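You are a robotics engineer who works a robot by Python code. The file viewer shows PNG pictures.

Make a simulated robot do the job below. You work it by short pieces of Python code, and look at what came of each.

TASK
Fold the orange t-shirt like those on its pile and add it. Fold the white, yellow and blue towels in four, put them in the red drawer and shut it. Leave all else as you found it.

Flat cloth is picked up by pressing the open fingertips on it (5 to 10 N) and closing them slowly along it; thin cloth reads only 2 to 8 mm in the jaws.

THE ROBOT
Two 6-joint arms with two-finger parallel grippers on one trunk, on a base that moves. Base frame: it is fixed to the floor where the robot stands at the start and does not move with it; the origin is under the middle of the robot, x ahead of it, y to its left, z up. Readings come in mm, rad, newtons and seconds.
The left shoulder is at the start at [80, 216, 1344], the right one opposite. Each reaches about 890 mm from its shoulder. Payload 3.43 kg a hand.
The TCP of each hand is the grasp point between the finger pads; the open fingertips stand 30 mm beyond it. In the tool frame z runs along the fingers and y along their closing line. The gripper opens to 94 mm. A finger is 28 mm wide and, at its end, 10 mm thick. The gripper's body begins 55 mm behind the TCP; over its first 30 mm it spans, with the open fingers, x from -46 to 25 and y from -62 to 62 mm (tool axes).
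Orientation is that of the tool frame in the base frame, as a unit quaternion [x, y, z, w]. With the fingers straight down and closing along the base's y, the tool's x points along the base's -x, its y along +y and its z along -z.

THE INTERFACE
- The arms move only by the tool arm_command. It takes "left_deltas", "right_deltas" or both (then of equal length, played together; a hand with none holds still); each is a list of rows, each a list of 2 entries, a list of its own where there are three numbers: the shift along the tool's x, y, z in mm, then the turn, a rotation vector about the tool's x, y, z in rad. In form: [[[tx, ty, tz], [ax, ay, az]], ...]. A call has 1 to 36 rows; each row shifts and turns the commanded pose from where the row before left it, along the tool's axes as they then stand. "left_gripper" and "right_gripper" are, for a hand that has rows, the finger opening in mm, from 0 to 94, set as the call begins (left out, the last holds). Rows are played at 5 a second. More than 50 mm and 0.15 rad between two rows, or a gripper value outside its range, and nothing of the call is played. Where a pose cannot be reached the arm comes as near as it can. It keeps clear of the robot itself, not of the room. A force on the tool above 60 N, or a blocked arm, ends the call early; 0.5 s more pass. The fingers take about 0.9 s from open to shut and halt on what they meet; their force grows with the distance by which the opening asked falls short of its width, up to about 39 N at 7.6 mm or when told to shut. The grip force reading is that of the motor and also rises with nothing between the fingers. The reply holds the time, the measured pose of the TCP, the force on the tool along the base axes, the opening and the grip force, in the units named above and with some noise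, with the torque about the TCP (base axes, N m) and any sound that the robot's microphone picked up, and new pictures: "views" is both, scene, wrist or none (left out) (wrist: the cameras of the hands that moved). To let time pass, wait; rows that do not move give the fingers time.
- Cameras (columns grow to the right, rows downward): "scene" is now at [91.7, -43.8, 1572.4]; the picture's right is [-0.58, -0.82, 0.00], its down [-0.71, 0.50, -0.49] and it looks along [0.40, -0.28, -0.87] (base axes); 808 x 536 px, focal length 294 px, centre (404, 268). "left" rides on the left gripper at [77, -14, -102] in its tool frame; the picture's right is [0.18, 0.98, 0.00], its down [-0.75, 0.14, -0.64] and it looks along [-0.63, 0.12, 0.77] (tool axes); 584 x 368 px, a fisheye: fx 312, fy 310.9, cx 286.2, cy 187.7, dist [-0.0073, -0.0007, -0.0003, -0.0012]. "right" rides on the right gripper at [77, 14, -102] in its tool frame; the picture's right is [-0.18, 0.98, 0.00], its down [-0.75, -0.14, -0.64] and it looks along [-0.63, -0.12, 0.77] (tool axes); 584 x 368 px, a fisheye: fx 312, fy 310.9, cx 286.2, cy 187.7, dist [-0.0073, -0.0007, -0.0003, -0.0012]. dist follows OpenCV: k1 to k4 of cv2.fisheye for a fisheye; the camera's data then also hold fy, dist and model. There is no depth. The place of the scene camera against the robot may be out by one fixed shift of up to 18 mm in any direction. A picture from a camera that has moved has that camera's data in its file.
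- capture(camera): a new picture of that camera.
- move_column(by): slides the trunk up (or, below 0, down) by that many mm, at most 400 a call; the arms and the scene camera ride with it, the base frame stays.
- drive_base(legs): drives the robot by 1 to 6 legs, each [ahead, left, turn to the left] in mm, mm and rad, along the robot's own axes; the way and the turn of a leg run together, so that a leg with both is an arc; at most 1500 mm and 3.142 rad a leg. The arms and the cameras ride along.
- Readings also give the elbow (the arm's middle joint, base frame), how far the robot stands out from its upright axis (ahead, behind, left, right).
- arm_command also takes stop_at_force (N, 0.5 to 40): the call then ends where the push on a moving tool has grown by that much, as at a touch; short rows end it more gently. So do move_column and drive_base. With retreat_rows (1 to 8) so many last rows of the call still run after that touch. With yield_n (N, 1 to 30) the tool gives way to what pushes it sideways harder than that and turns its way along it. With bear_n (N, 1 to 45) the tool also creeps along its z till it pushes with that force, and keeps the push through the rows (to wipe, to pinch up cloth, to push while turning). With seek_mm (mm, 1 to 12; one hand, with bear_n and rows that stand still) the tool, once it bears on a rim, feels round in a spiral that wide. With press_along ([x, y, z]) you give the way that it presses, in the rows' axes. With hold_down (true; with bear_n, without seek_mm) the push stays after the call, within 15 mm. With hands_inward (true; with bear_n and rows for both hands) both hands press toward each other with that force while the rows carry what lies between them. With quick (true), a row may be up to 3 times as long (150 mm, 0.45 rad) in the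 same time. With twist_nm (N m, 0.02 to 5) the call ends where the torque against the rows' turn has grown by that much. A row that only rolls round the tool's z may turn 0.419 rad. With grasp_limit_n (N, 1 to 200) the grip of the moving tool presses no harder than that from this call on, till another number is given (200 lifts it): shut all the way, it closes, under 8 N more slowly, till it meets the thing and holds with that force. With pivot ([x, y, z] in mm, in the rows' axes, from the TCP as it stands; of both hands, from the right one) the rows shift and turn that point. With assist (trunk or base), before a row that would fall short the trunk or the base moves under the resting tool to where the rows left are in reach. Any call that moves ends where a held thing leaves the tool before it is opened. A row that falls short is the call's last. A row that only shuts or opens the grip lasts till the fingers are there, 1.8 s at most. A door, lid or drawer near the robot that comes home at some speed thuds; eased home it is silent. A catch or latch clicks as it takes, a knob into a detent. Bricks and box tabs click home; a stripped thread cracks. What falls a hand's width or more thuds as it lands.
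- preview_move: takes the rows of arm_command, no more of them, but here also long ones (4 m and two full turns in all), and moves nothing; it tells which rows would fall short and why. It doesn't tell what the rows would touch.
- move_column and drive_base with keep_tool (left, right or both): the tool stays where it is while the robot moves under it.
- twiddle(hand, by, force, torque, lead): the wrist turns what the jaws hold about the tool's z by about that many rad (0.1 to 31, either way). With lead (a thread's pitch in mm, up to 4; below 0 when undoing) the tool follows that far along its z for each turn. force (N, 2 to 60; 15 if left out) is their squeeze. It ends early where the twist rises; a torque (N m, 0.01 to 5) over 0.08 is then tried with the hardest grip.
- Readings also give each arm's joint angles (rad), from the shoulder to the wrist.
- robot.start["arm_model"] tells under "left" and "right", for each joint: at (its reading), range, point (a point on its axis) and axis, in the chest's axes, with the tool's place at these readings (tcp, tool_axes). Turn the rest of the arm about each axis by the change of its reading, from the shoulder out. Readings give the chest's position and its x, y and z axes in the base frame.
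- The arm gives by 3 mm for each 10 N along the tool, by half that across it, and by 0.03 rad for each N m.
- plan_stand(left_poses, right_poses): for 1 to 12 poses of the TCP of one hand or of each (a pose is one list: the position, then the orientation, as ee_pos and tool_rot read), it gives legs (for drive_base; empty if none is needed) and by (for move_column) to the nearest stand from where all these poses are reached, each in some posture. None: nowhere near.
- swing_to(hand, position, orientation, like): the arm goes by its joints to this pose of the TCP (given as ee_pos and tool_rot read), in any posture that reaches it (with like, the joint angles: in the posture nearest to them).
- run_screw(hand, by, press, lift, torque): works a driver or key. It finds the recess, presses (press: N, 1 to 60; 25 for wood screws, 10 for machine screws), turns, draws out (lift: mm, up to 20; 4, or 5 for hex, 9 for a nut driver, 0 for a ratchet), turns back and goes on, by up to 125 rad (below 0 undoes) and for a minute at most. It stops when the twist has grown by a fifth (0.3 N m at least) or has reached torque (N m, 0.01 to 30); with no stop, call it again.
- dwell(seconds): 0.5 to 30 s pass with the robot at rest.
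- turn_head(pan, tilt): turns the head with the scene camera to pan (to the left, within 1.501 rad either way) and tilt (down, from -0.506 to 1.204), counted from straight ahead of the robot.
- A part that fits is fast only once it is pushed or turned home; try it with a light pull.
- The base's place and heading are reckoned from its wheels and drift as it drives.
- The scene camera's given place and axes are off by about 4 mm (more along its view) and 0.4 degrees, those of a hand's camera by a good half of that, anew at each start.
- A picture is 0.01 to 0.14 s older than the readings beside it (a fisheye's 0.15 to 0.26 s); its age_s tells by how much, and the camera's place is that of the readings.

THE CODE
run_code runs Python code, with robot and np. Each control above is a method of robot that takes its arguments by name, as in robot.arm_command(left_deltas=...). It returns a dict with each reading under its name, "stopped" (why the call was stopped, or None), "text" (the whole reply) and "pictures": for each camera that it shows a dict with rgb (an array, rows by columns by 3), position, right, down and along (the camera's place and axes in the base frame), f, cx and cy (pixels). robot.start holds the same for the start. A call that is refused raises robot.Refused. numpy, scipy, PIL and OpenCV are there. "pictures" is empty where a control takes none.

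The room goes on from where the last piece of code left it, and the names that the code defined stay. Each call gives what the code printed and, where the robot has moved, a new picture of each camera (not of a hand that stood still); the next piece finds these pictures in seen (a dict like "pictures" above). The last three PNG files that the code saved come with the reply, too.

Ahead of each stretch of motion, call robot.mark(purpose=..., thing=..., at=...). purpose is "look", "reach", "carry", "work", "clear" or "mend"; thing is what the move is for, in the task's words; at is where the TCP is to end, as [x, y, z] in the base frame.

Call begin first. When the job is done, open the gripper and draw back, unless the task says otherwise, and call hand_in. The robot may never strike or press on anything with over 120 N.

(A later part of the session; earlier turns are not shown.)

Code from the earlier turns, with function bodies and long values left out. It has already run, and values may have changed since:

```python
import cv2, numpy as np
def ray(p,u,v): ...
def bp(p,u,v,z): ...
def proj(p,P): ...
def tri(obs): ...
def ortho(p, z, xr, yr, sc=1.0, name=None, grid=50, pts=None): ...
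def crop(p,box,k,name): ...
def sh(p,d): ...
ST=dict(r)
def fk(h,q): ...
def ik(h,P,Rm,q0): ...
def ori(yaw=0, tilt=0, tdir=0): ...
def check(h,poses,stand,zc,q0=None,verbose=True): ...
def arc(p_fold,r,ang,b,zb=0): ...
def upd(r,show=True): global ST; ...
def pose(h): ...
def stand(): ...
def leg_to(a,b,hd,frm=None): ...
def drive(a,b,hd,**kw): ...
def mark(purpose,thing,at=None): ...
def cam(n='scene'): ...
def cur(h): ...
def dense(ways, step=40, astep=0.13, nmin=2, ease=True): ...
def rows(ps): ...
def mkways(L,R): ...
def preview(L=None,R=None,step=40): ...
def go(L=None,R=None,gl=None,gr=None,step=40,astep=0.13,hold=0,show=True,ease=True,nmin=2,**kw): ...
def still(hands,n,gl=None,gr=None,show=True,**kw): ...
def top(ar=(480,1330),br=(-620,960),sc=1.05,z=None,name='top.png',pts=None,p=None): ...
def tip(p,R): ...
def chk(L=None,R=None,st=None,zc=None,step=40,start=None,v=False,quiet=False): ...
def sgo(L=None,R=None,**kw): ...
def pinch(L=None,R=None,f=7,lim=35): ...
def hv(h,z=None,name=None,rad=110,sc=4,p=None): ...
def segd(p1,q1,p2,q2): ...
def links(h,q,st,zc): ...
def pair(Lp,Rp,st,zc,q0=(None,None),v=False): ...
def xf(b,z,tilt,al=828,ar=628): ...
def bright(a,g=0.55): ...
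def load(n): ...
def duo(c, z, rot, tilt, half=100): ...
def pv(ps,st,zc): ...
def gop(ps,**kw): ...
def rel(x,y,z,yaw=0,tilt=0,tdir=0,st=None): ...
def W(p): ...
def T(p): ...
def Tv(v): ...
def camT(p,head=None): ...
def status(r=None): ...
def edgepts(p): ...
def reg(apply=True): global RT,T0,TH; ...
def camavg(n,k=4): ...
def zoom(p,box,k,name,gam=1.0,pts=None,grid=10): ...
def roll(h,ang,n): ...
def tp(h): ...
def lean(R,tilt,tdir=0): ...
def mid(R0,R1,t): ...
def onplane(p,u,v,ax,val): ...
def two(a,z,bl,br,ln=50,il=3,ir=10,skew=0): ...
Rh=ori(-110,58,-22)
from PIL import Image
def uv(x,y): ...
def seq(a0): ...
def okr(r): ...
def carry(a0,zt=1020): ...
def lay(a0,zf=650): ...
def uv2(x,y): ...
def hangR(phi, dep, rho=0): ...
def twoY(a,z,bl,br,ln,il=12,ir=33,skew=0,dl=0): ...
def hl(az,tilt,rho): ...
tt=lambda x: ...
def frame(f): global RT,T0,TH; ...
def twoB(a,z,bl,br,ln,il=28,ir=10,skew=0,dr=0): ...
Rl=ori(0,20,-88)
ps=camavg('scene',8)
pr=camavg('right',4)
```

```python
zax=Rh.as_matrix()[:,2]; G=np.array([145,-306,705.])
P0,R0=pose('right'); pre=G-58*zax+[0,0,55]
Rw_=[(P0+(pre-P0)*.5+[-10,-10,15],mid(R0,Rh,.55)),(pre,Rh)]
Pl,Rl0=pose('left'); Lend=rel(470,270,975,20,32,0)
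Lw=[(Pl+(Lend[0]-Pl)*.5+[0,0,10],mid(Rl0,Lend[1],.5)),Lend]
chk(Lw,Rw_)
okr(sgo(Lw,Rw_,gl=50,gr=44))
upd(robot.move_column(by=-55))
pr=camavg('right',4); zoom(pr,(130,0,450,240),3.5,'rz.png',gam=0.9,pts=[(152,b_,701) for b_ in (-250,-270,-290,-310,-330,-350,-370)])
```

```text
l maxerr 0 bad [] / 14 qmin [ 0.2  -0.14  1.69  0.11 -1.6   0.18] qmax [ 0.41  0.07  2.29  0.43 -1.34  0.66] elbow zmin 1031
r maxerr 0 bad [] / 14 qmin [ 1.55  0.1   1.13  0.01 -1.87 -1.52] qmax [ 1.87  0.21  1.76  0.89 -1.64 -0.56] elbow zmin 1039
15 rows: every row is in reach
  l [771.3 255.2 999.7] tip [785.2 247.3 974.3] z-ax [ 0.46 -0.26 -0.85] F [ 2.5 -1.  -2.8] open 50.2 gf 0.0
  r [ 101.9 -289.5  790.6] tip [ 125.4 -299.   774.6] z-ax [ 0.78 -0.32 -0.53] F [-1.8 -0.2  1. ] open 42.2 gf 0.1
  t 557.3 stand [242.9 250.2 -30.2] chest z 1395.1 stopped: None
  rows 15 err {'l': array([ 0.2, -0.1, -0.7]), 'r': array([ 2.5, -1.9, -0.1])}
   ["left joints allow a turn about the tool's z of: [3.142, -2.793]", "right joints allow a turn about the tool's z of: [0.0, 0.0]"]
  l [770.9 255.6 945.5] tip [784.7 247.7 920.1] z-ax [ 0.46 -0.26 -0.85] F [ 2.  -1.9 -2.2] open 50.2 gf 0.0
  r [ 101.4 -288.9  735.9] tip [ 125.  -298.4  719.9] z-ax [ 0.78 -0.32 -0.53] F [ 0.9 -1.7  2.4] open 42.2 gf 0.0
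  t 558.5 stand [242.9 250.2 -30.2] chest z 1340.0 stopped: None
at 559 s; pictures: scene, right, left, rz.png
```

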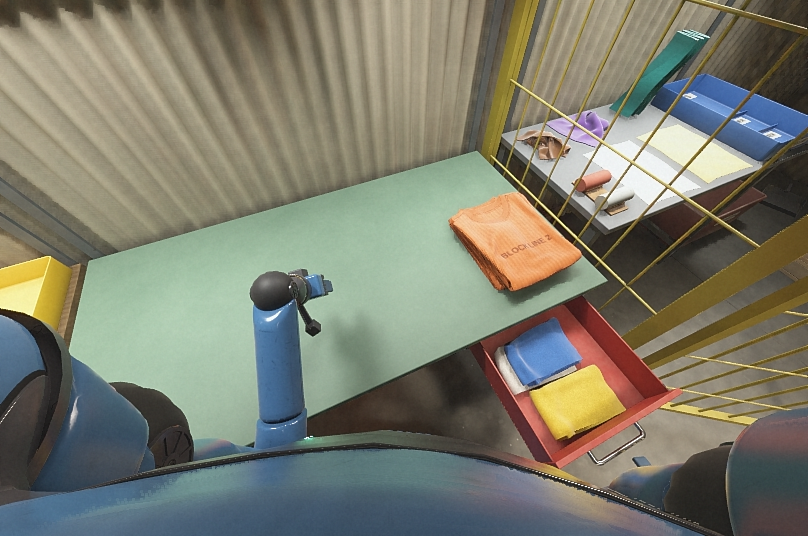

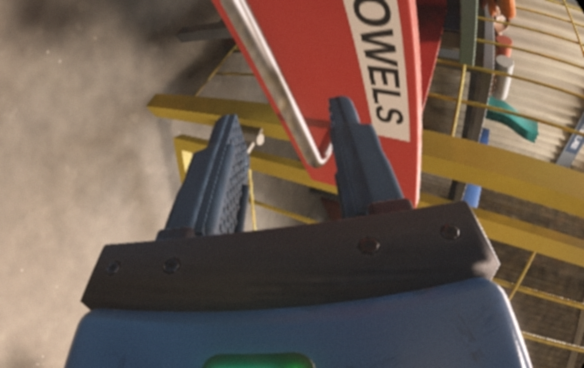

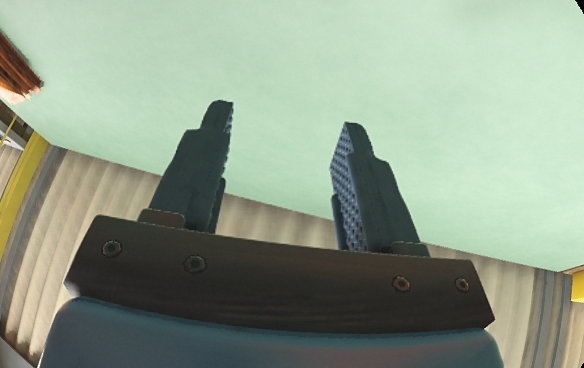

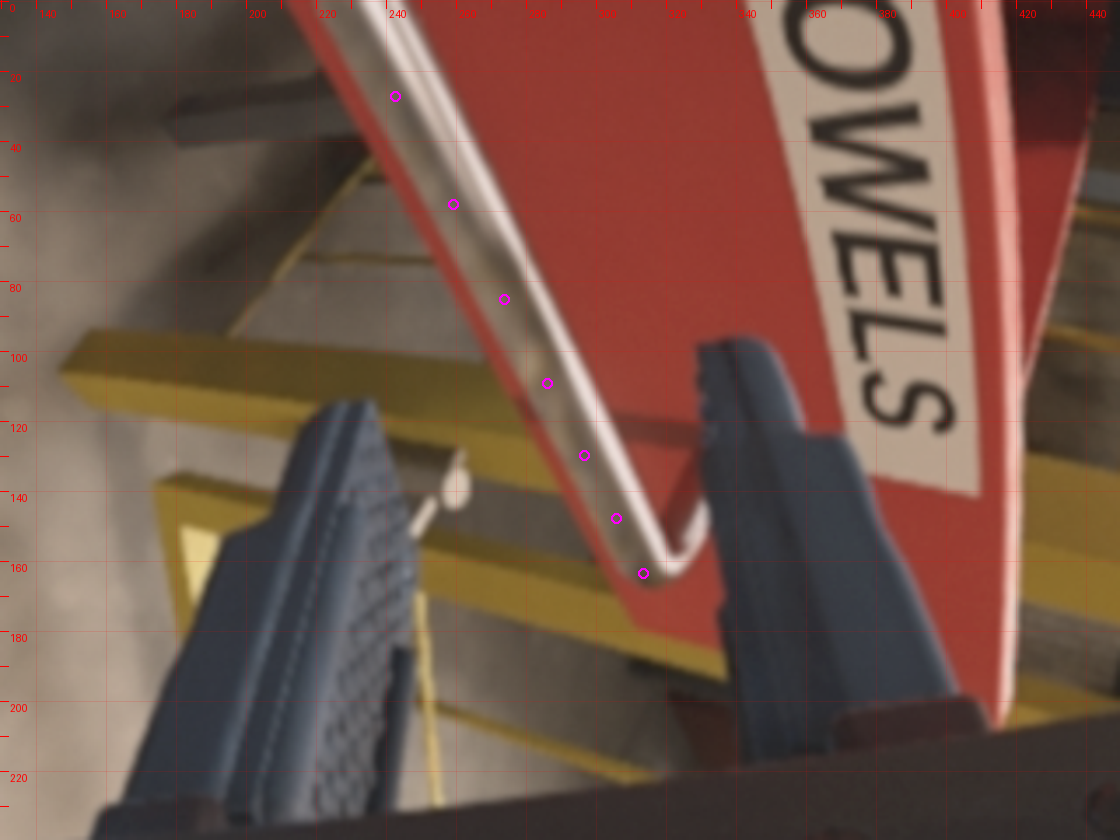

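```python
G=np.array([145,-306,706.])
okr(sgo(R=[(G,Rh)],step=22))
r=still(['right'],4,gr=0,grasp_limit_n=30)
assert 8<ST['right_opening']<20
mark('work','red drawer',(486,-309,706))
P,Rn=pose('right')
preview(R=[((P[0]+345,P[1]-3.5,P[2]),Rn)])
r=go(R=[((P[0]+150,P[1]-1.5,P[2]),Rn)],step=22,yield_n=8)
```

```text
4 rows: every row is in reach
  l [770.9 255.5 945.4] tip [784.8 247.6 920. ] z-ax [ 0.46 -0.26 -0.85] F [ 1.9 -1.9 -2.3] open 50.2 gf 0.0
  r [ 145.5 -305.9  706.2] tip [ 169.  -315.4  690.2] z-ax [ 0.78 -0.32 -0.53] F [-1.4 -1.2 -0.3] open 42.2 gf 0.1
  t 559.8 stand [242.9 250.2 -30.2] chest z 1340.0 stopped: None
  rows 4 err {'r': array([0.5, 0.1, 0.2])}
   ["right joints allow a turn about the tool's z of: [3.491, -2.443]"]
  l [770.8 255.3 945.6] tip [784.7 247.4 920.2] z-ax [ 0.46 -0.26 -0.85] F [ 2.  -1.1 -2. ] open 50.2 gf 0.1
  r [ 145.4 -305.4  703.9] tip [ 169.  -314.9  688.1] z-ax [ 0.79 -0.32 -0.53] F [-3.3  2.4 -3.4] open 16.0 gf 25.7
  t 562.0 stand [242.9 250.2 -30.2] chest z 1339.9 stopped: None
   ["right joints allow a turn about the tool's z of: [3.491, -2.443]"]
10 rows: every row is in reach
  l [770.9 255.5 945.3] tip [784.8 247.6 919.9] z-ax [ 0.46 -0.26 -0.85] F [ 3.  -0.8 -1.7] open 50.2 gf 0.0
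  r [ 296.3 -307.4  704. ] tip [ 319.8 -316.8  688. ] z-ax [ 0.79 -0.31 -0.53] F [-3.7  3.4 -3.9] open 15.6 gf 23.2
  t 564.1 stand [243.  250.2 -30.2] chest z 1339.9 stopped: None
  rows 8 err {'r': array([ 0.9, -0.5,  0.1])}
   ["right joints allow a turn about the tool's z of: [3.316, -2.618]"]
at 564 s; pictures: scene, right
```

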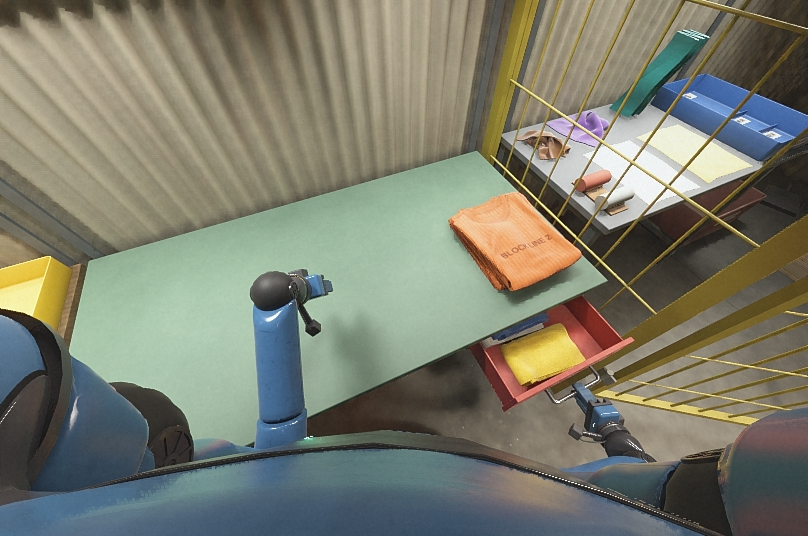

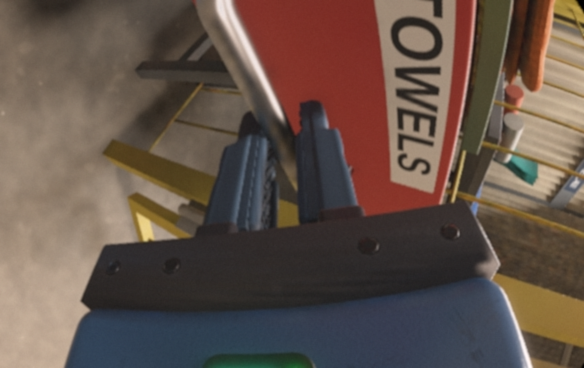

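```python
status()
print(pose('right'))
```

```text
l [770.9 255.5 945.3] tip [784.8 247.6 919.9] z-ax [ 0.46 -0.26 -0.85] F [ 3.  -0.8 -1.7] open 50.2 gf 0.0
  r [ 296.3 -307.4  704. ] tip [ 319.8 -316.8  688. ] z-ax [ 0.79 -0.31 -0.53] F [-3.7  3.4 -3.9] open 15.6 gf 23.2
  t 564.1 stand [243.  250.2 -30.2] chest z 1339.9 stopped: None
(array([ 296.3, -307.4,  704. ]), Rotation.from_matrix(array([[ 0.3,  0.5,  0.8],
                            [ 0.9, -0.1, -0.3],
                            [-0.1,  0.8, -0.5]])))
at 564 s; pictures: none, as the robot has not moved
```

```python
P,Rn=pose('right')
mark('work','red drawer',np.array([486,-309,704.]))
r=go(R=[(np.array([462,-309,704.]),Rn)],step=22,yield_n=8)
```

```text
l [771.3 255.3 945.1] tip [785.2 247.4 919.7] z-ax [ 0.46 -0.26 -0.85] F [ 3.  -1.2 -0.9] open 50.2 gf 0.1
  r [ 460.8 -309.3  704. ] tip [ 484.4 -318.9  688.1] z-ax [ 0.78 -0.32 -0.53] F [-3.8  4.6 -3.6] open 14.2 gf 38.3
  t 566.3 stand [243.  250.2 -30.2] chest z 1339.9 stopped: None
  rows 9 err {'r': array([-1.2, -0.3,  0. ])}
   ["right joints allow a turn about the tool's z of: [2.967, -2.793]"]
at 566 s; pictures: scene, right
```

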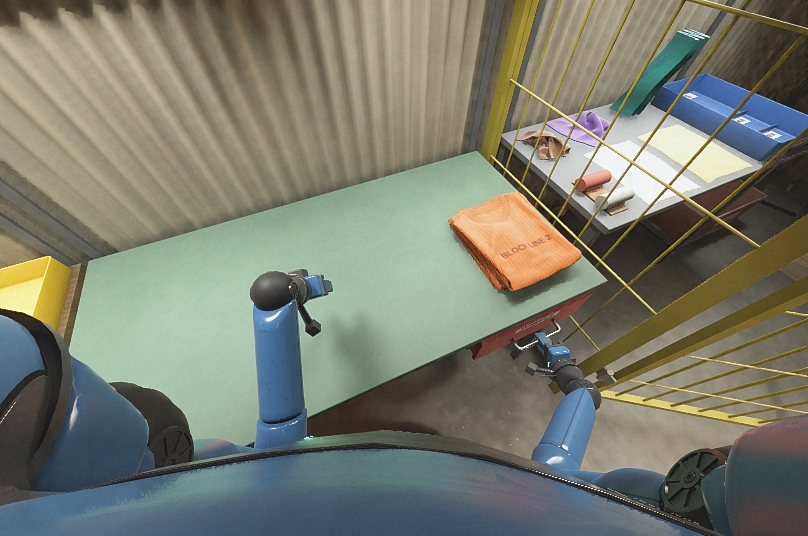

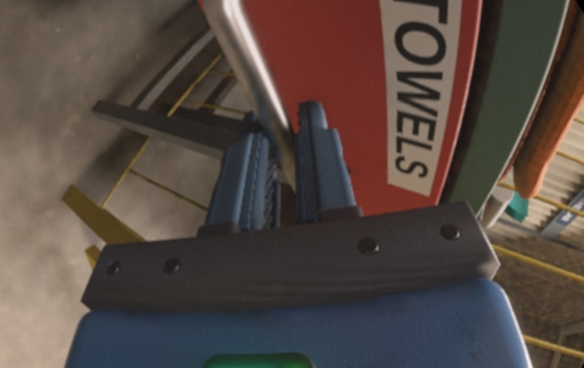

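```python
P,Rn=pose('right')
r=go(R=[(np.array([493,-309.5,704.]),Rn)],step=5,ease=False,stop_at_force=11)
print(r['text'])
```

```text
l [770.8 255.5 945.4] tip [784.7 247.6 920. ] z-ax [ 0.46 -0.26 -0.85] F [ 2.1 -0.7 -1.2] open 50.2 gf 0.0
  r [ 484.1 -309.5  703.9] tip [ 507.7 -319.1  688. ] z-ax [ 0.78 -0.32 -0.53] F [-7.8 -0.6 -0.1] open 13.4 gf 35.0
  t 568.5 stand [243.2 250.  -30.2] chest z 1340.0 stopped: stopped in row 7 (right hand): the force on the tool changed by as much as was asked; the commanded pose now lies on the row's line, as far along as the tool got
  rows 7 err {'r': array([-8.9,  0. , -0.1])}
   ["right joints allow a turn about the tool's z of: [2.967, -2.793]", 'heard: thud', "stopped in row 7 (right hand): the force on the tool changed by as much as was asked; the commanded pose now lies on the row's line, as far along as the tool got"]
time: 568.5
left_ee_pos: [824.9, 59.2, 945.4]
left_tool_rot: [0.197, 0.94, -0.145, 0.236]
left_contact_force: [1.9, -1.2, -1.2]
left_moment: [-0.06, 0.27, 0.05]
left_opening: 50.2
left_gripper_force: 0.0
left_joint angles: [0.188, -0.141, 0.0, 2.29, 0.098, -1.595, 0.192]
left_elbow: [506.0, 290.0, 976.0]
right_ee_pos: [412.3, -421.6, 703.9]
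right_tool_rot: [0.748, 0.453, 0.187, 0.447]
right_contact_force: [-7.7, 1.3, -0.1]
right_moment: [-0.75, 0.23, 0.64]
right_opening: 13.4
right_gripper_force: 35.0
right_joint angles: [0.628, -0.049, 0.0, 1.199, 1.192, -0.681, -0.143]
right_elbow: [223.0, -48.9, 976.0]
right joints allow a turn about the tool's z of: [2.967, -2.793]
trunk travel left (down, up): [-672.0, 168.0]
robot x, y, heading: [311.0, 179.1, -0.766]
stands out: [530.0, 390.0, 340.0, 440.0]
chest position: [310.4, 181.1, 1340.0]
chest axes: [[0.723, -0.6908, 0.0004], [0.6908, 0.723, 0.0003], [-0.0005, 0.0, 1.0]]
head pan, tilt: [0.098, 0.951]
heard: thud
stopped in row 7 (right hand): the force on the tool changed by as much as was asked; the commanded pose now lies on the row's line, as far along as the tool got
at 568 s; pictures: scene, right
```

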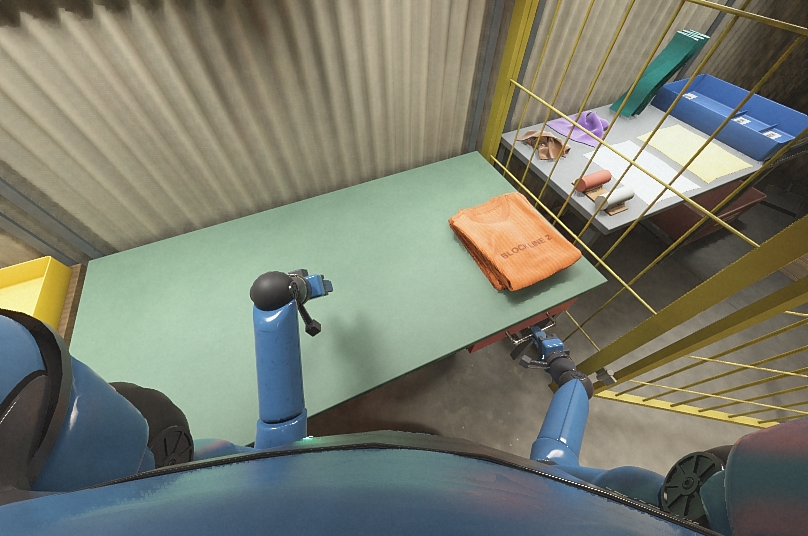

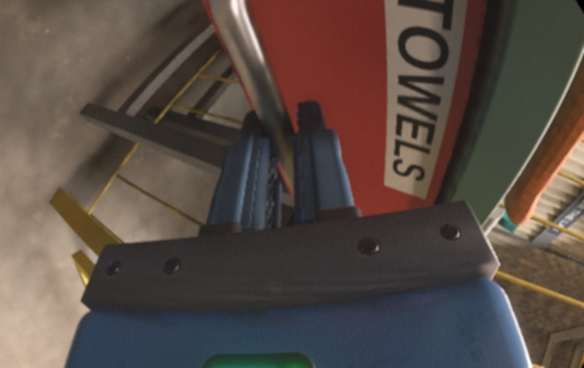

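```python
P,Rn=pose('right')
zax=Rn.apply([0,0,1])
p1=P-zax*60
p2=P-zax*135+np.array([0,10,25])
print(p1,p2)
pr=preview(None,[(p1,Rn),(p2,Rn)],step=35)
print(pr['text'])
zoom(seen['scene'],(420,160,660,400),4,'z.png')
```

```text
[ 437.1 -290.1  735.7] [ 378.3 -255.9  800.5]
6 rows: right hand would fall short: row 4, 5, 6 (row 4: the arm would meet the robot's body; short by 24.0 mm and 0.0 rad; the last pose is in reach with the trunk moved by 150.0 mm; with assist the robot looks for a place from which the rows are in reach)
right hand would fall short: row 4, 5, 6 (row 4: the arm would meet the robot's body; short by 24.0 mm and 0.0 rad; the last pose is in reach with the trunk moved by 150.0 mm; with assist the robot looks for a place from which the rows are in reach)
at 568 s; pictures: scene, z.png
```

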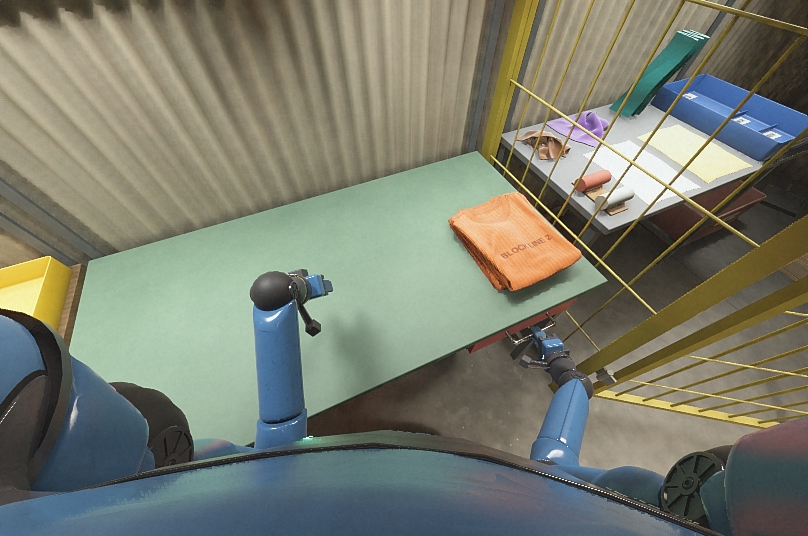

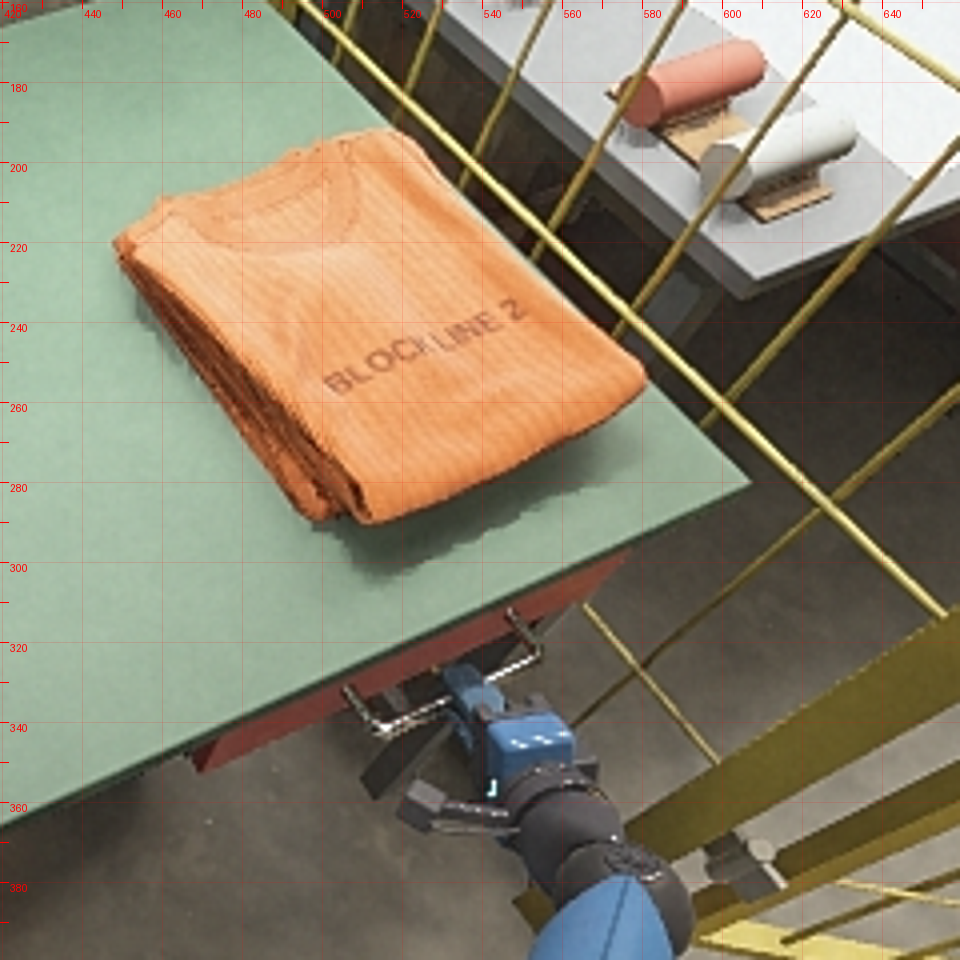

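```python
for d1,p2 in [(50,np.array([375,-292,730.])),(45,np.array([375,-295,722.])),(45,np.array([380,-298,715.]))]:
    p1=P-zax*d1
    pr=preview(None,[(p1,Rn),(p2,Rn)],step=30)
    print(d1,p1,p2)
```

```text
5 rows: every row is in reach
50 [ 444.9 -293.3  730.4] [ 375. -292.  730.]
5 rows: every row is in reach
45 [ 448.8 -294.9  727.8] [ 375. -295.  722.]
5 rows: every row is in reach
45 [ 448.8 -294.9  727.8] [ 380. -298.  715.]
at 568 s; pictures: scene
```

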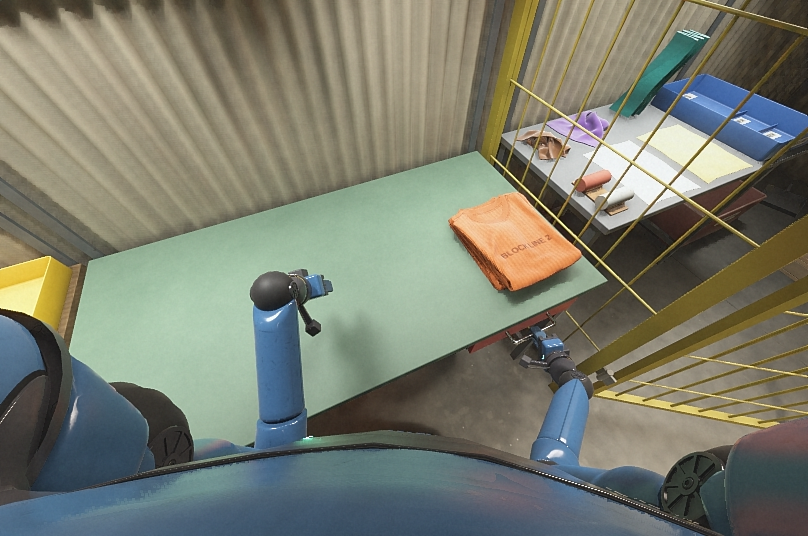

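```python
p1=P-zax*48; p2=np.array([375,-294,727.])
mark('clear','red drawer',p2)
still(['right'],1,gr=42)
print(pose('right')[0])
r=sgo(R=[(p1,Rn),(p2,Rn)],step=25)
```

```text
l [771.1 255.5 945.1] tip [784.9 247.6 919.7] z-ax [ 0.46 -0.26 -0.85] F [ 1.9 -1.4 -3.3] open 50.2 gf 0.1
  r [ 484.1 -309.4  704. ] tip [ 507.7 -318.9  688.2] z-ax [ 0.79 -0.32 -0.53] F [-1.8 -1.8  0.3] open 42.0 gf 0.1
  t 570.3 stand [243.  250.2 -30.2] chest z 1340.0 stopped: None
   ["right joints allow a turn about the tool's z of: [3.142, -2.793]"]
[ 484.1 -309.4  704. ]
6 rows: every row is in reach
  l [771.  255.6 945.2] tip [784.9 247.7 919.8] z-ax [ 0.46 -0.26 -0.85] F [ 1.3 -1.9 -2.9] open 50.2 gf 0.1
  r [ 375.5 -292.   726.7] tip [ 398.9 -301.6  710.6] z-ax [ 0.78 -0.32 -0.54] F [-1.7 -0.3  0.4] open 42.0 gf 0.1
  t 571.9 stand [242.9 250.2 -30.2] chest z 1340.0 stopped: None
  rows 6 err {'r': array([ 0.5,  2. , -0.3])}
   ["right joints allow a turn about the tool's z of: [3.142, -2.793]"]
at 572 s; pictures: scene, right
```

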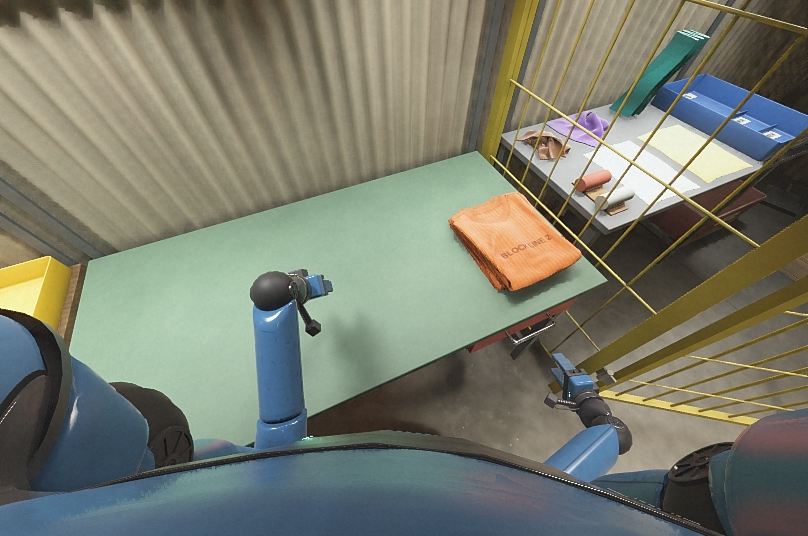

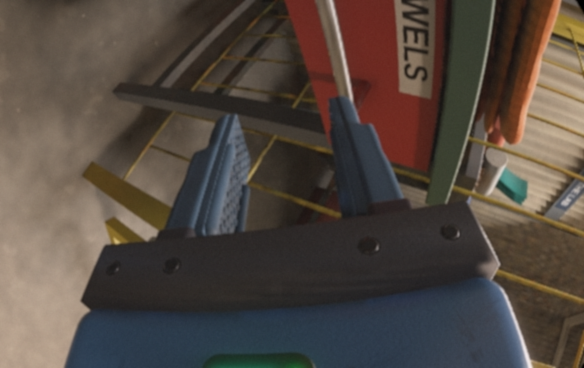

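```python
s=cam('scene'); zoom(s,(420,160,660,400),4,'z1.png')
rr=cam('right'); zoom(rr,(260,0,584,240),3,'z2.png')
ll=cam('left'); zoom(ll,(0,0,584,368),2,'z3.png')
```

```text
at 572 s; pictures: z1.png, z2.png, z3.png
```

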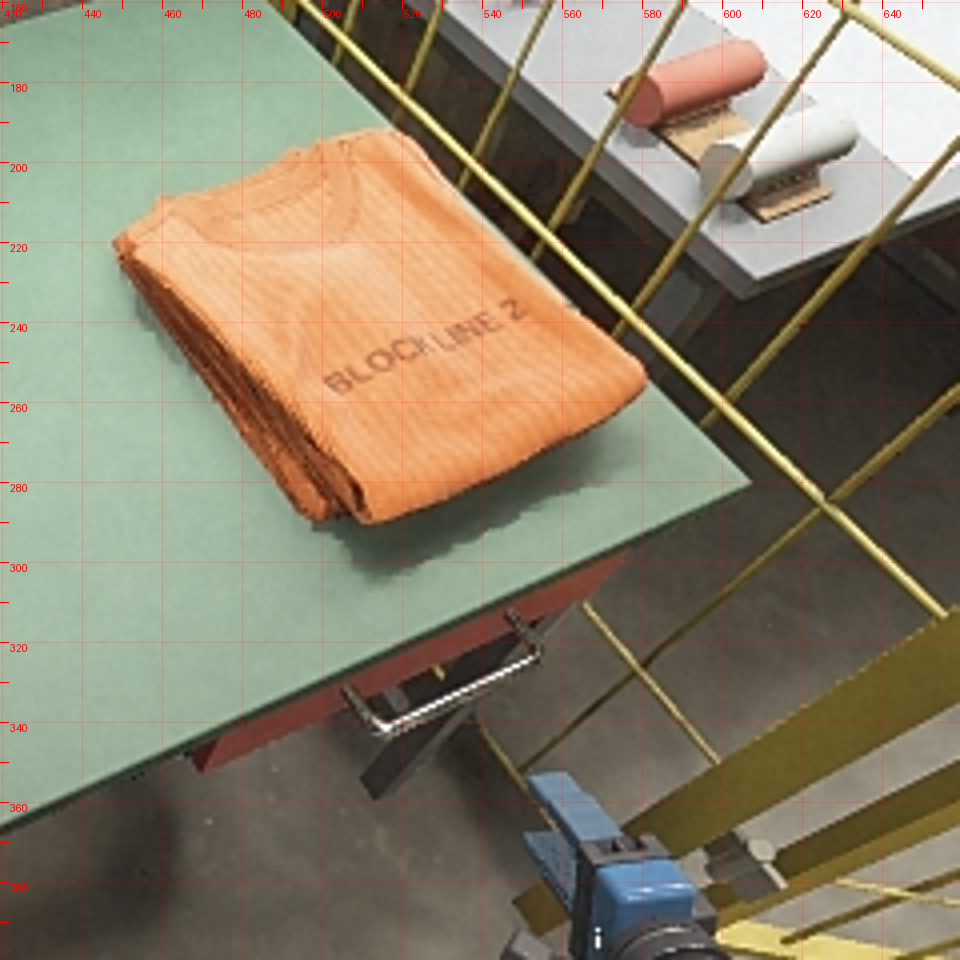

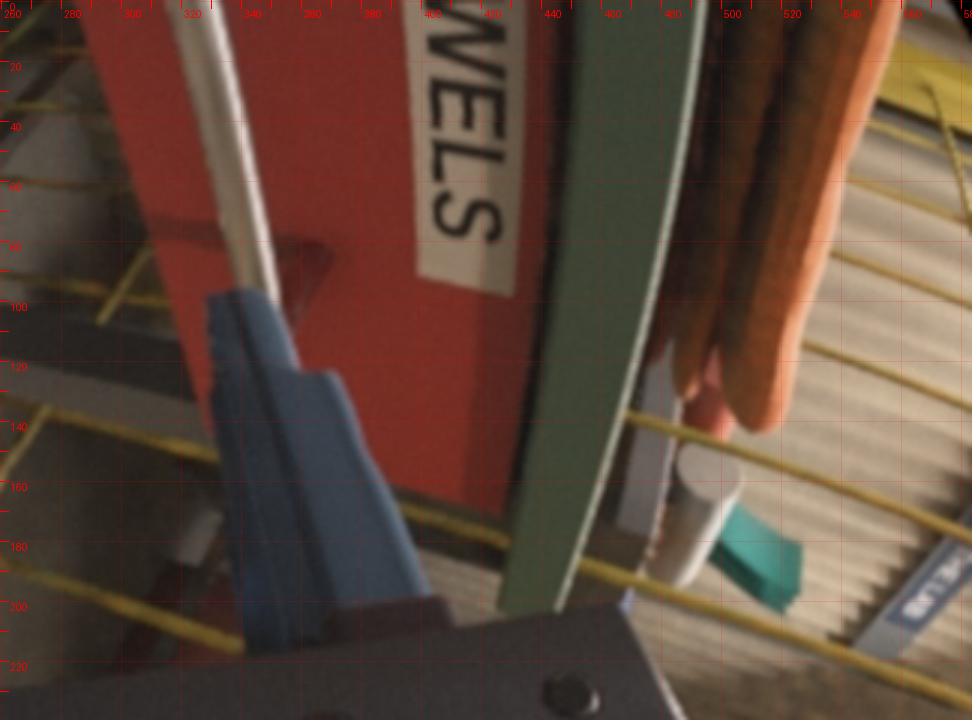

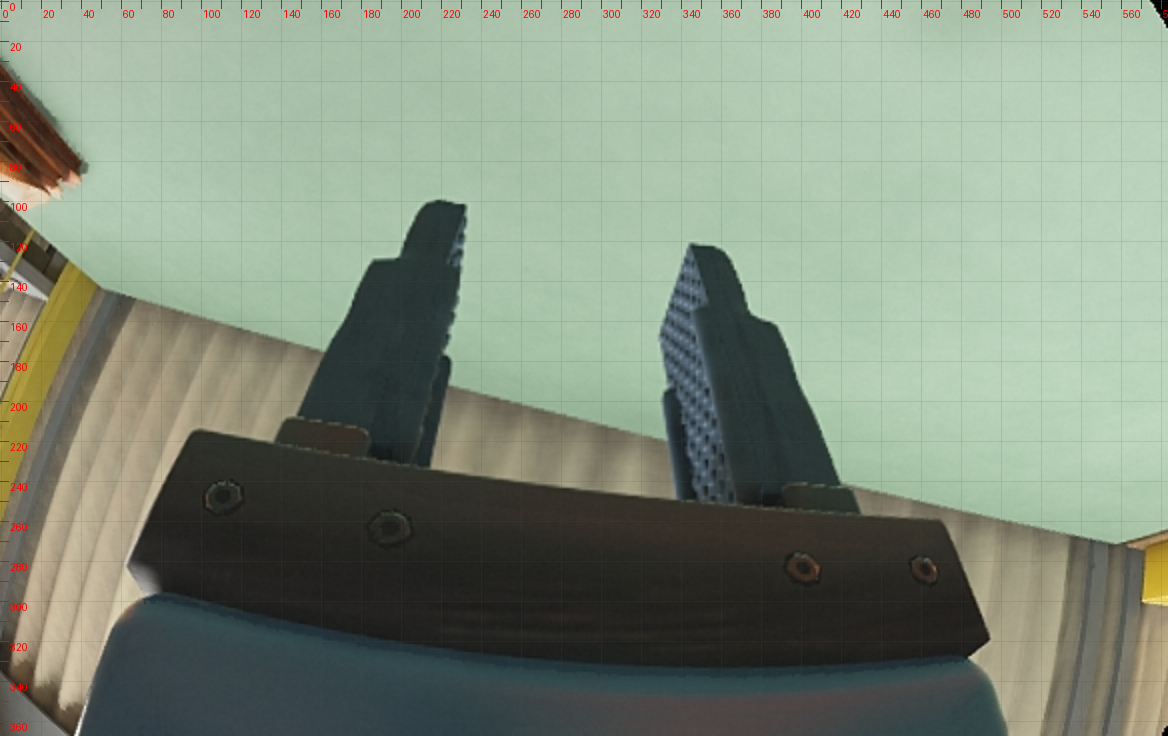

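Request:
hand_in()

```text
Handed in.
```

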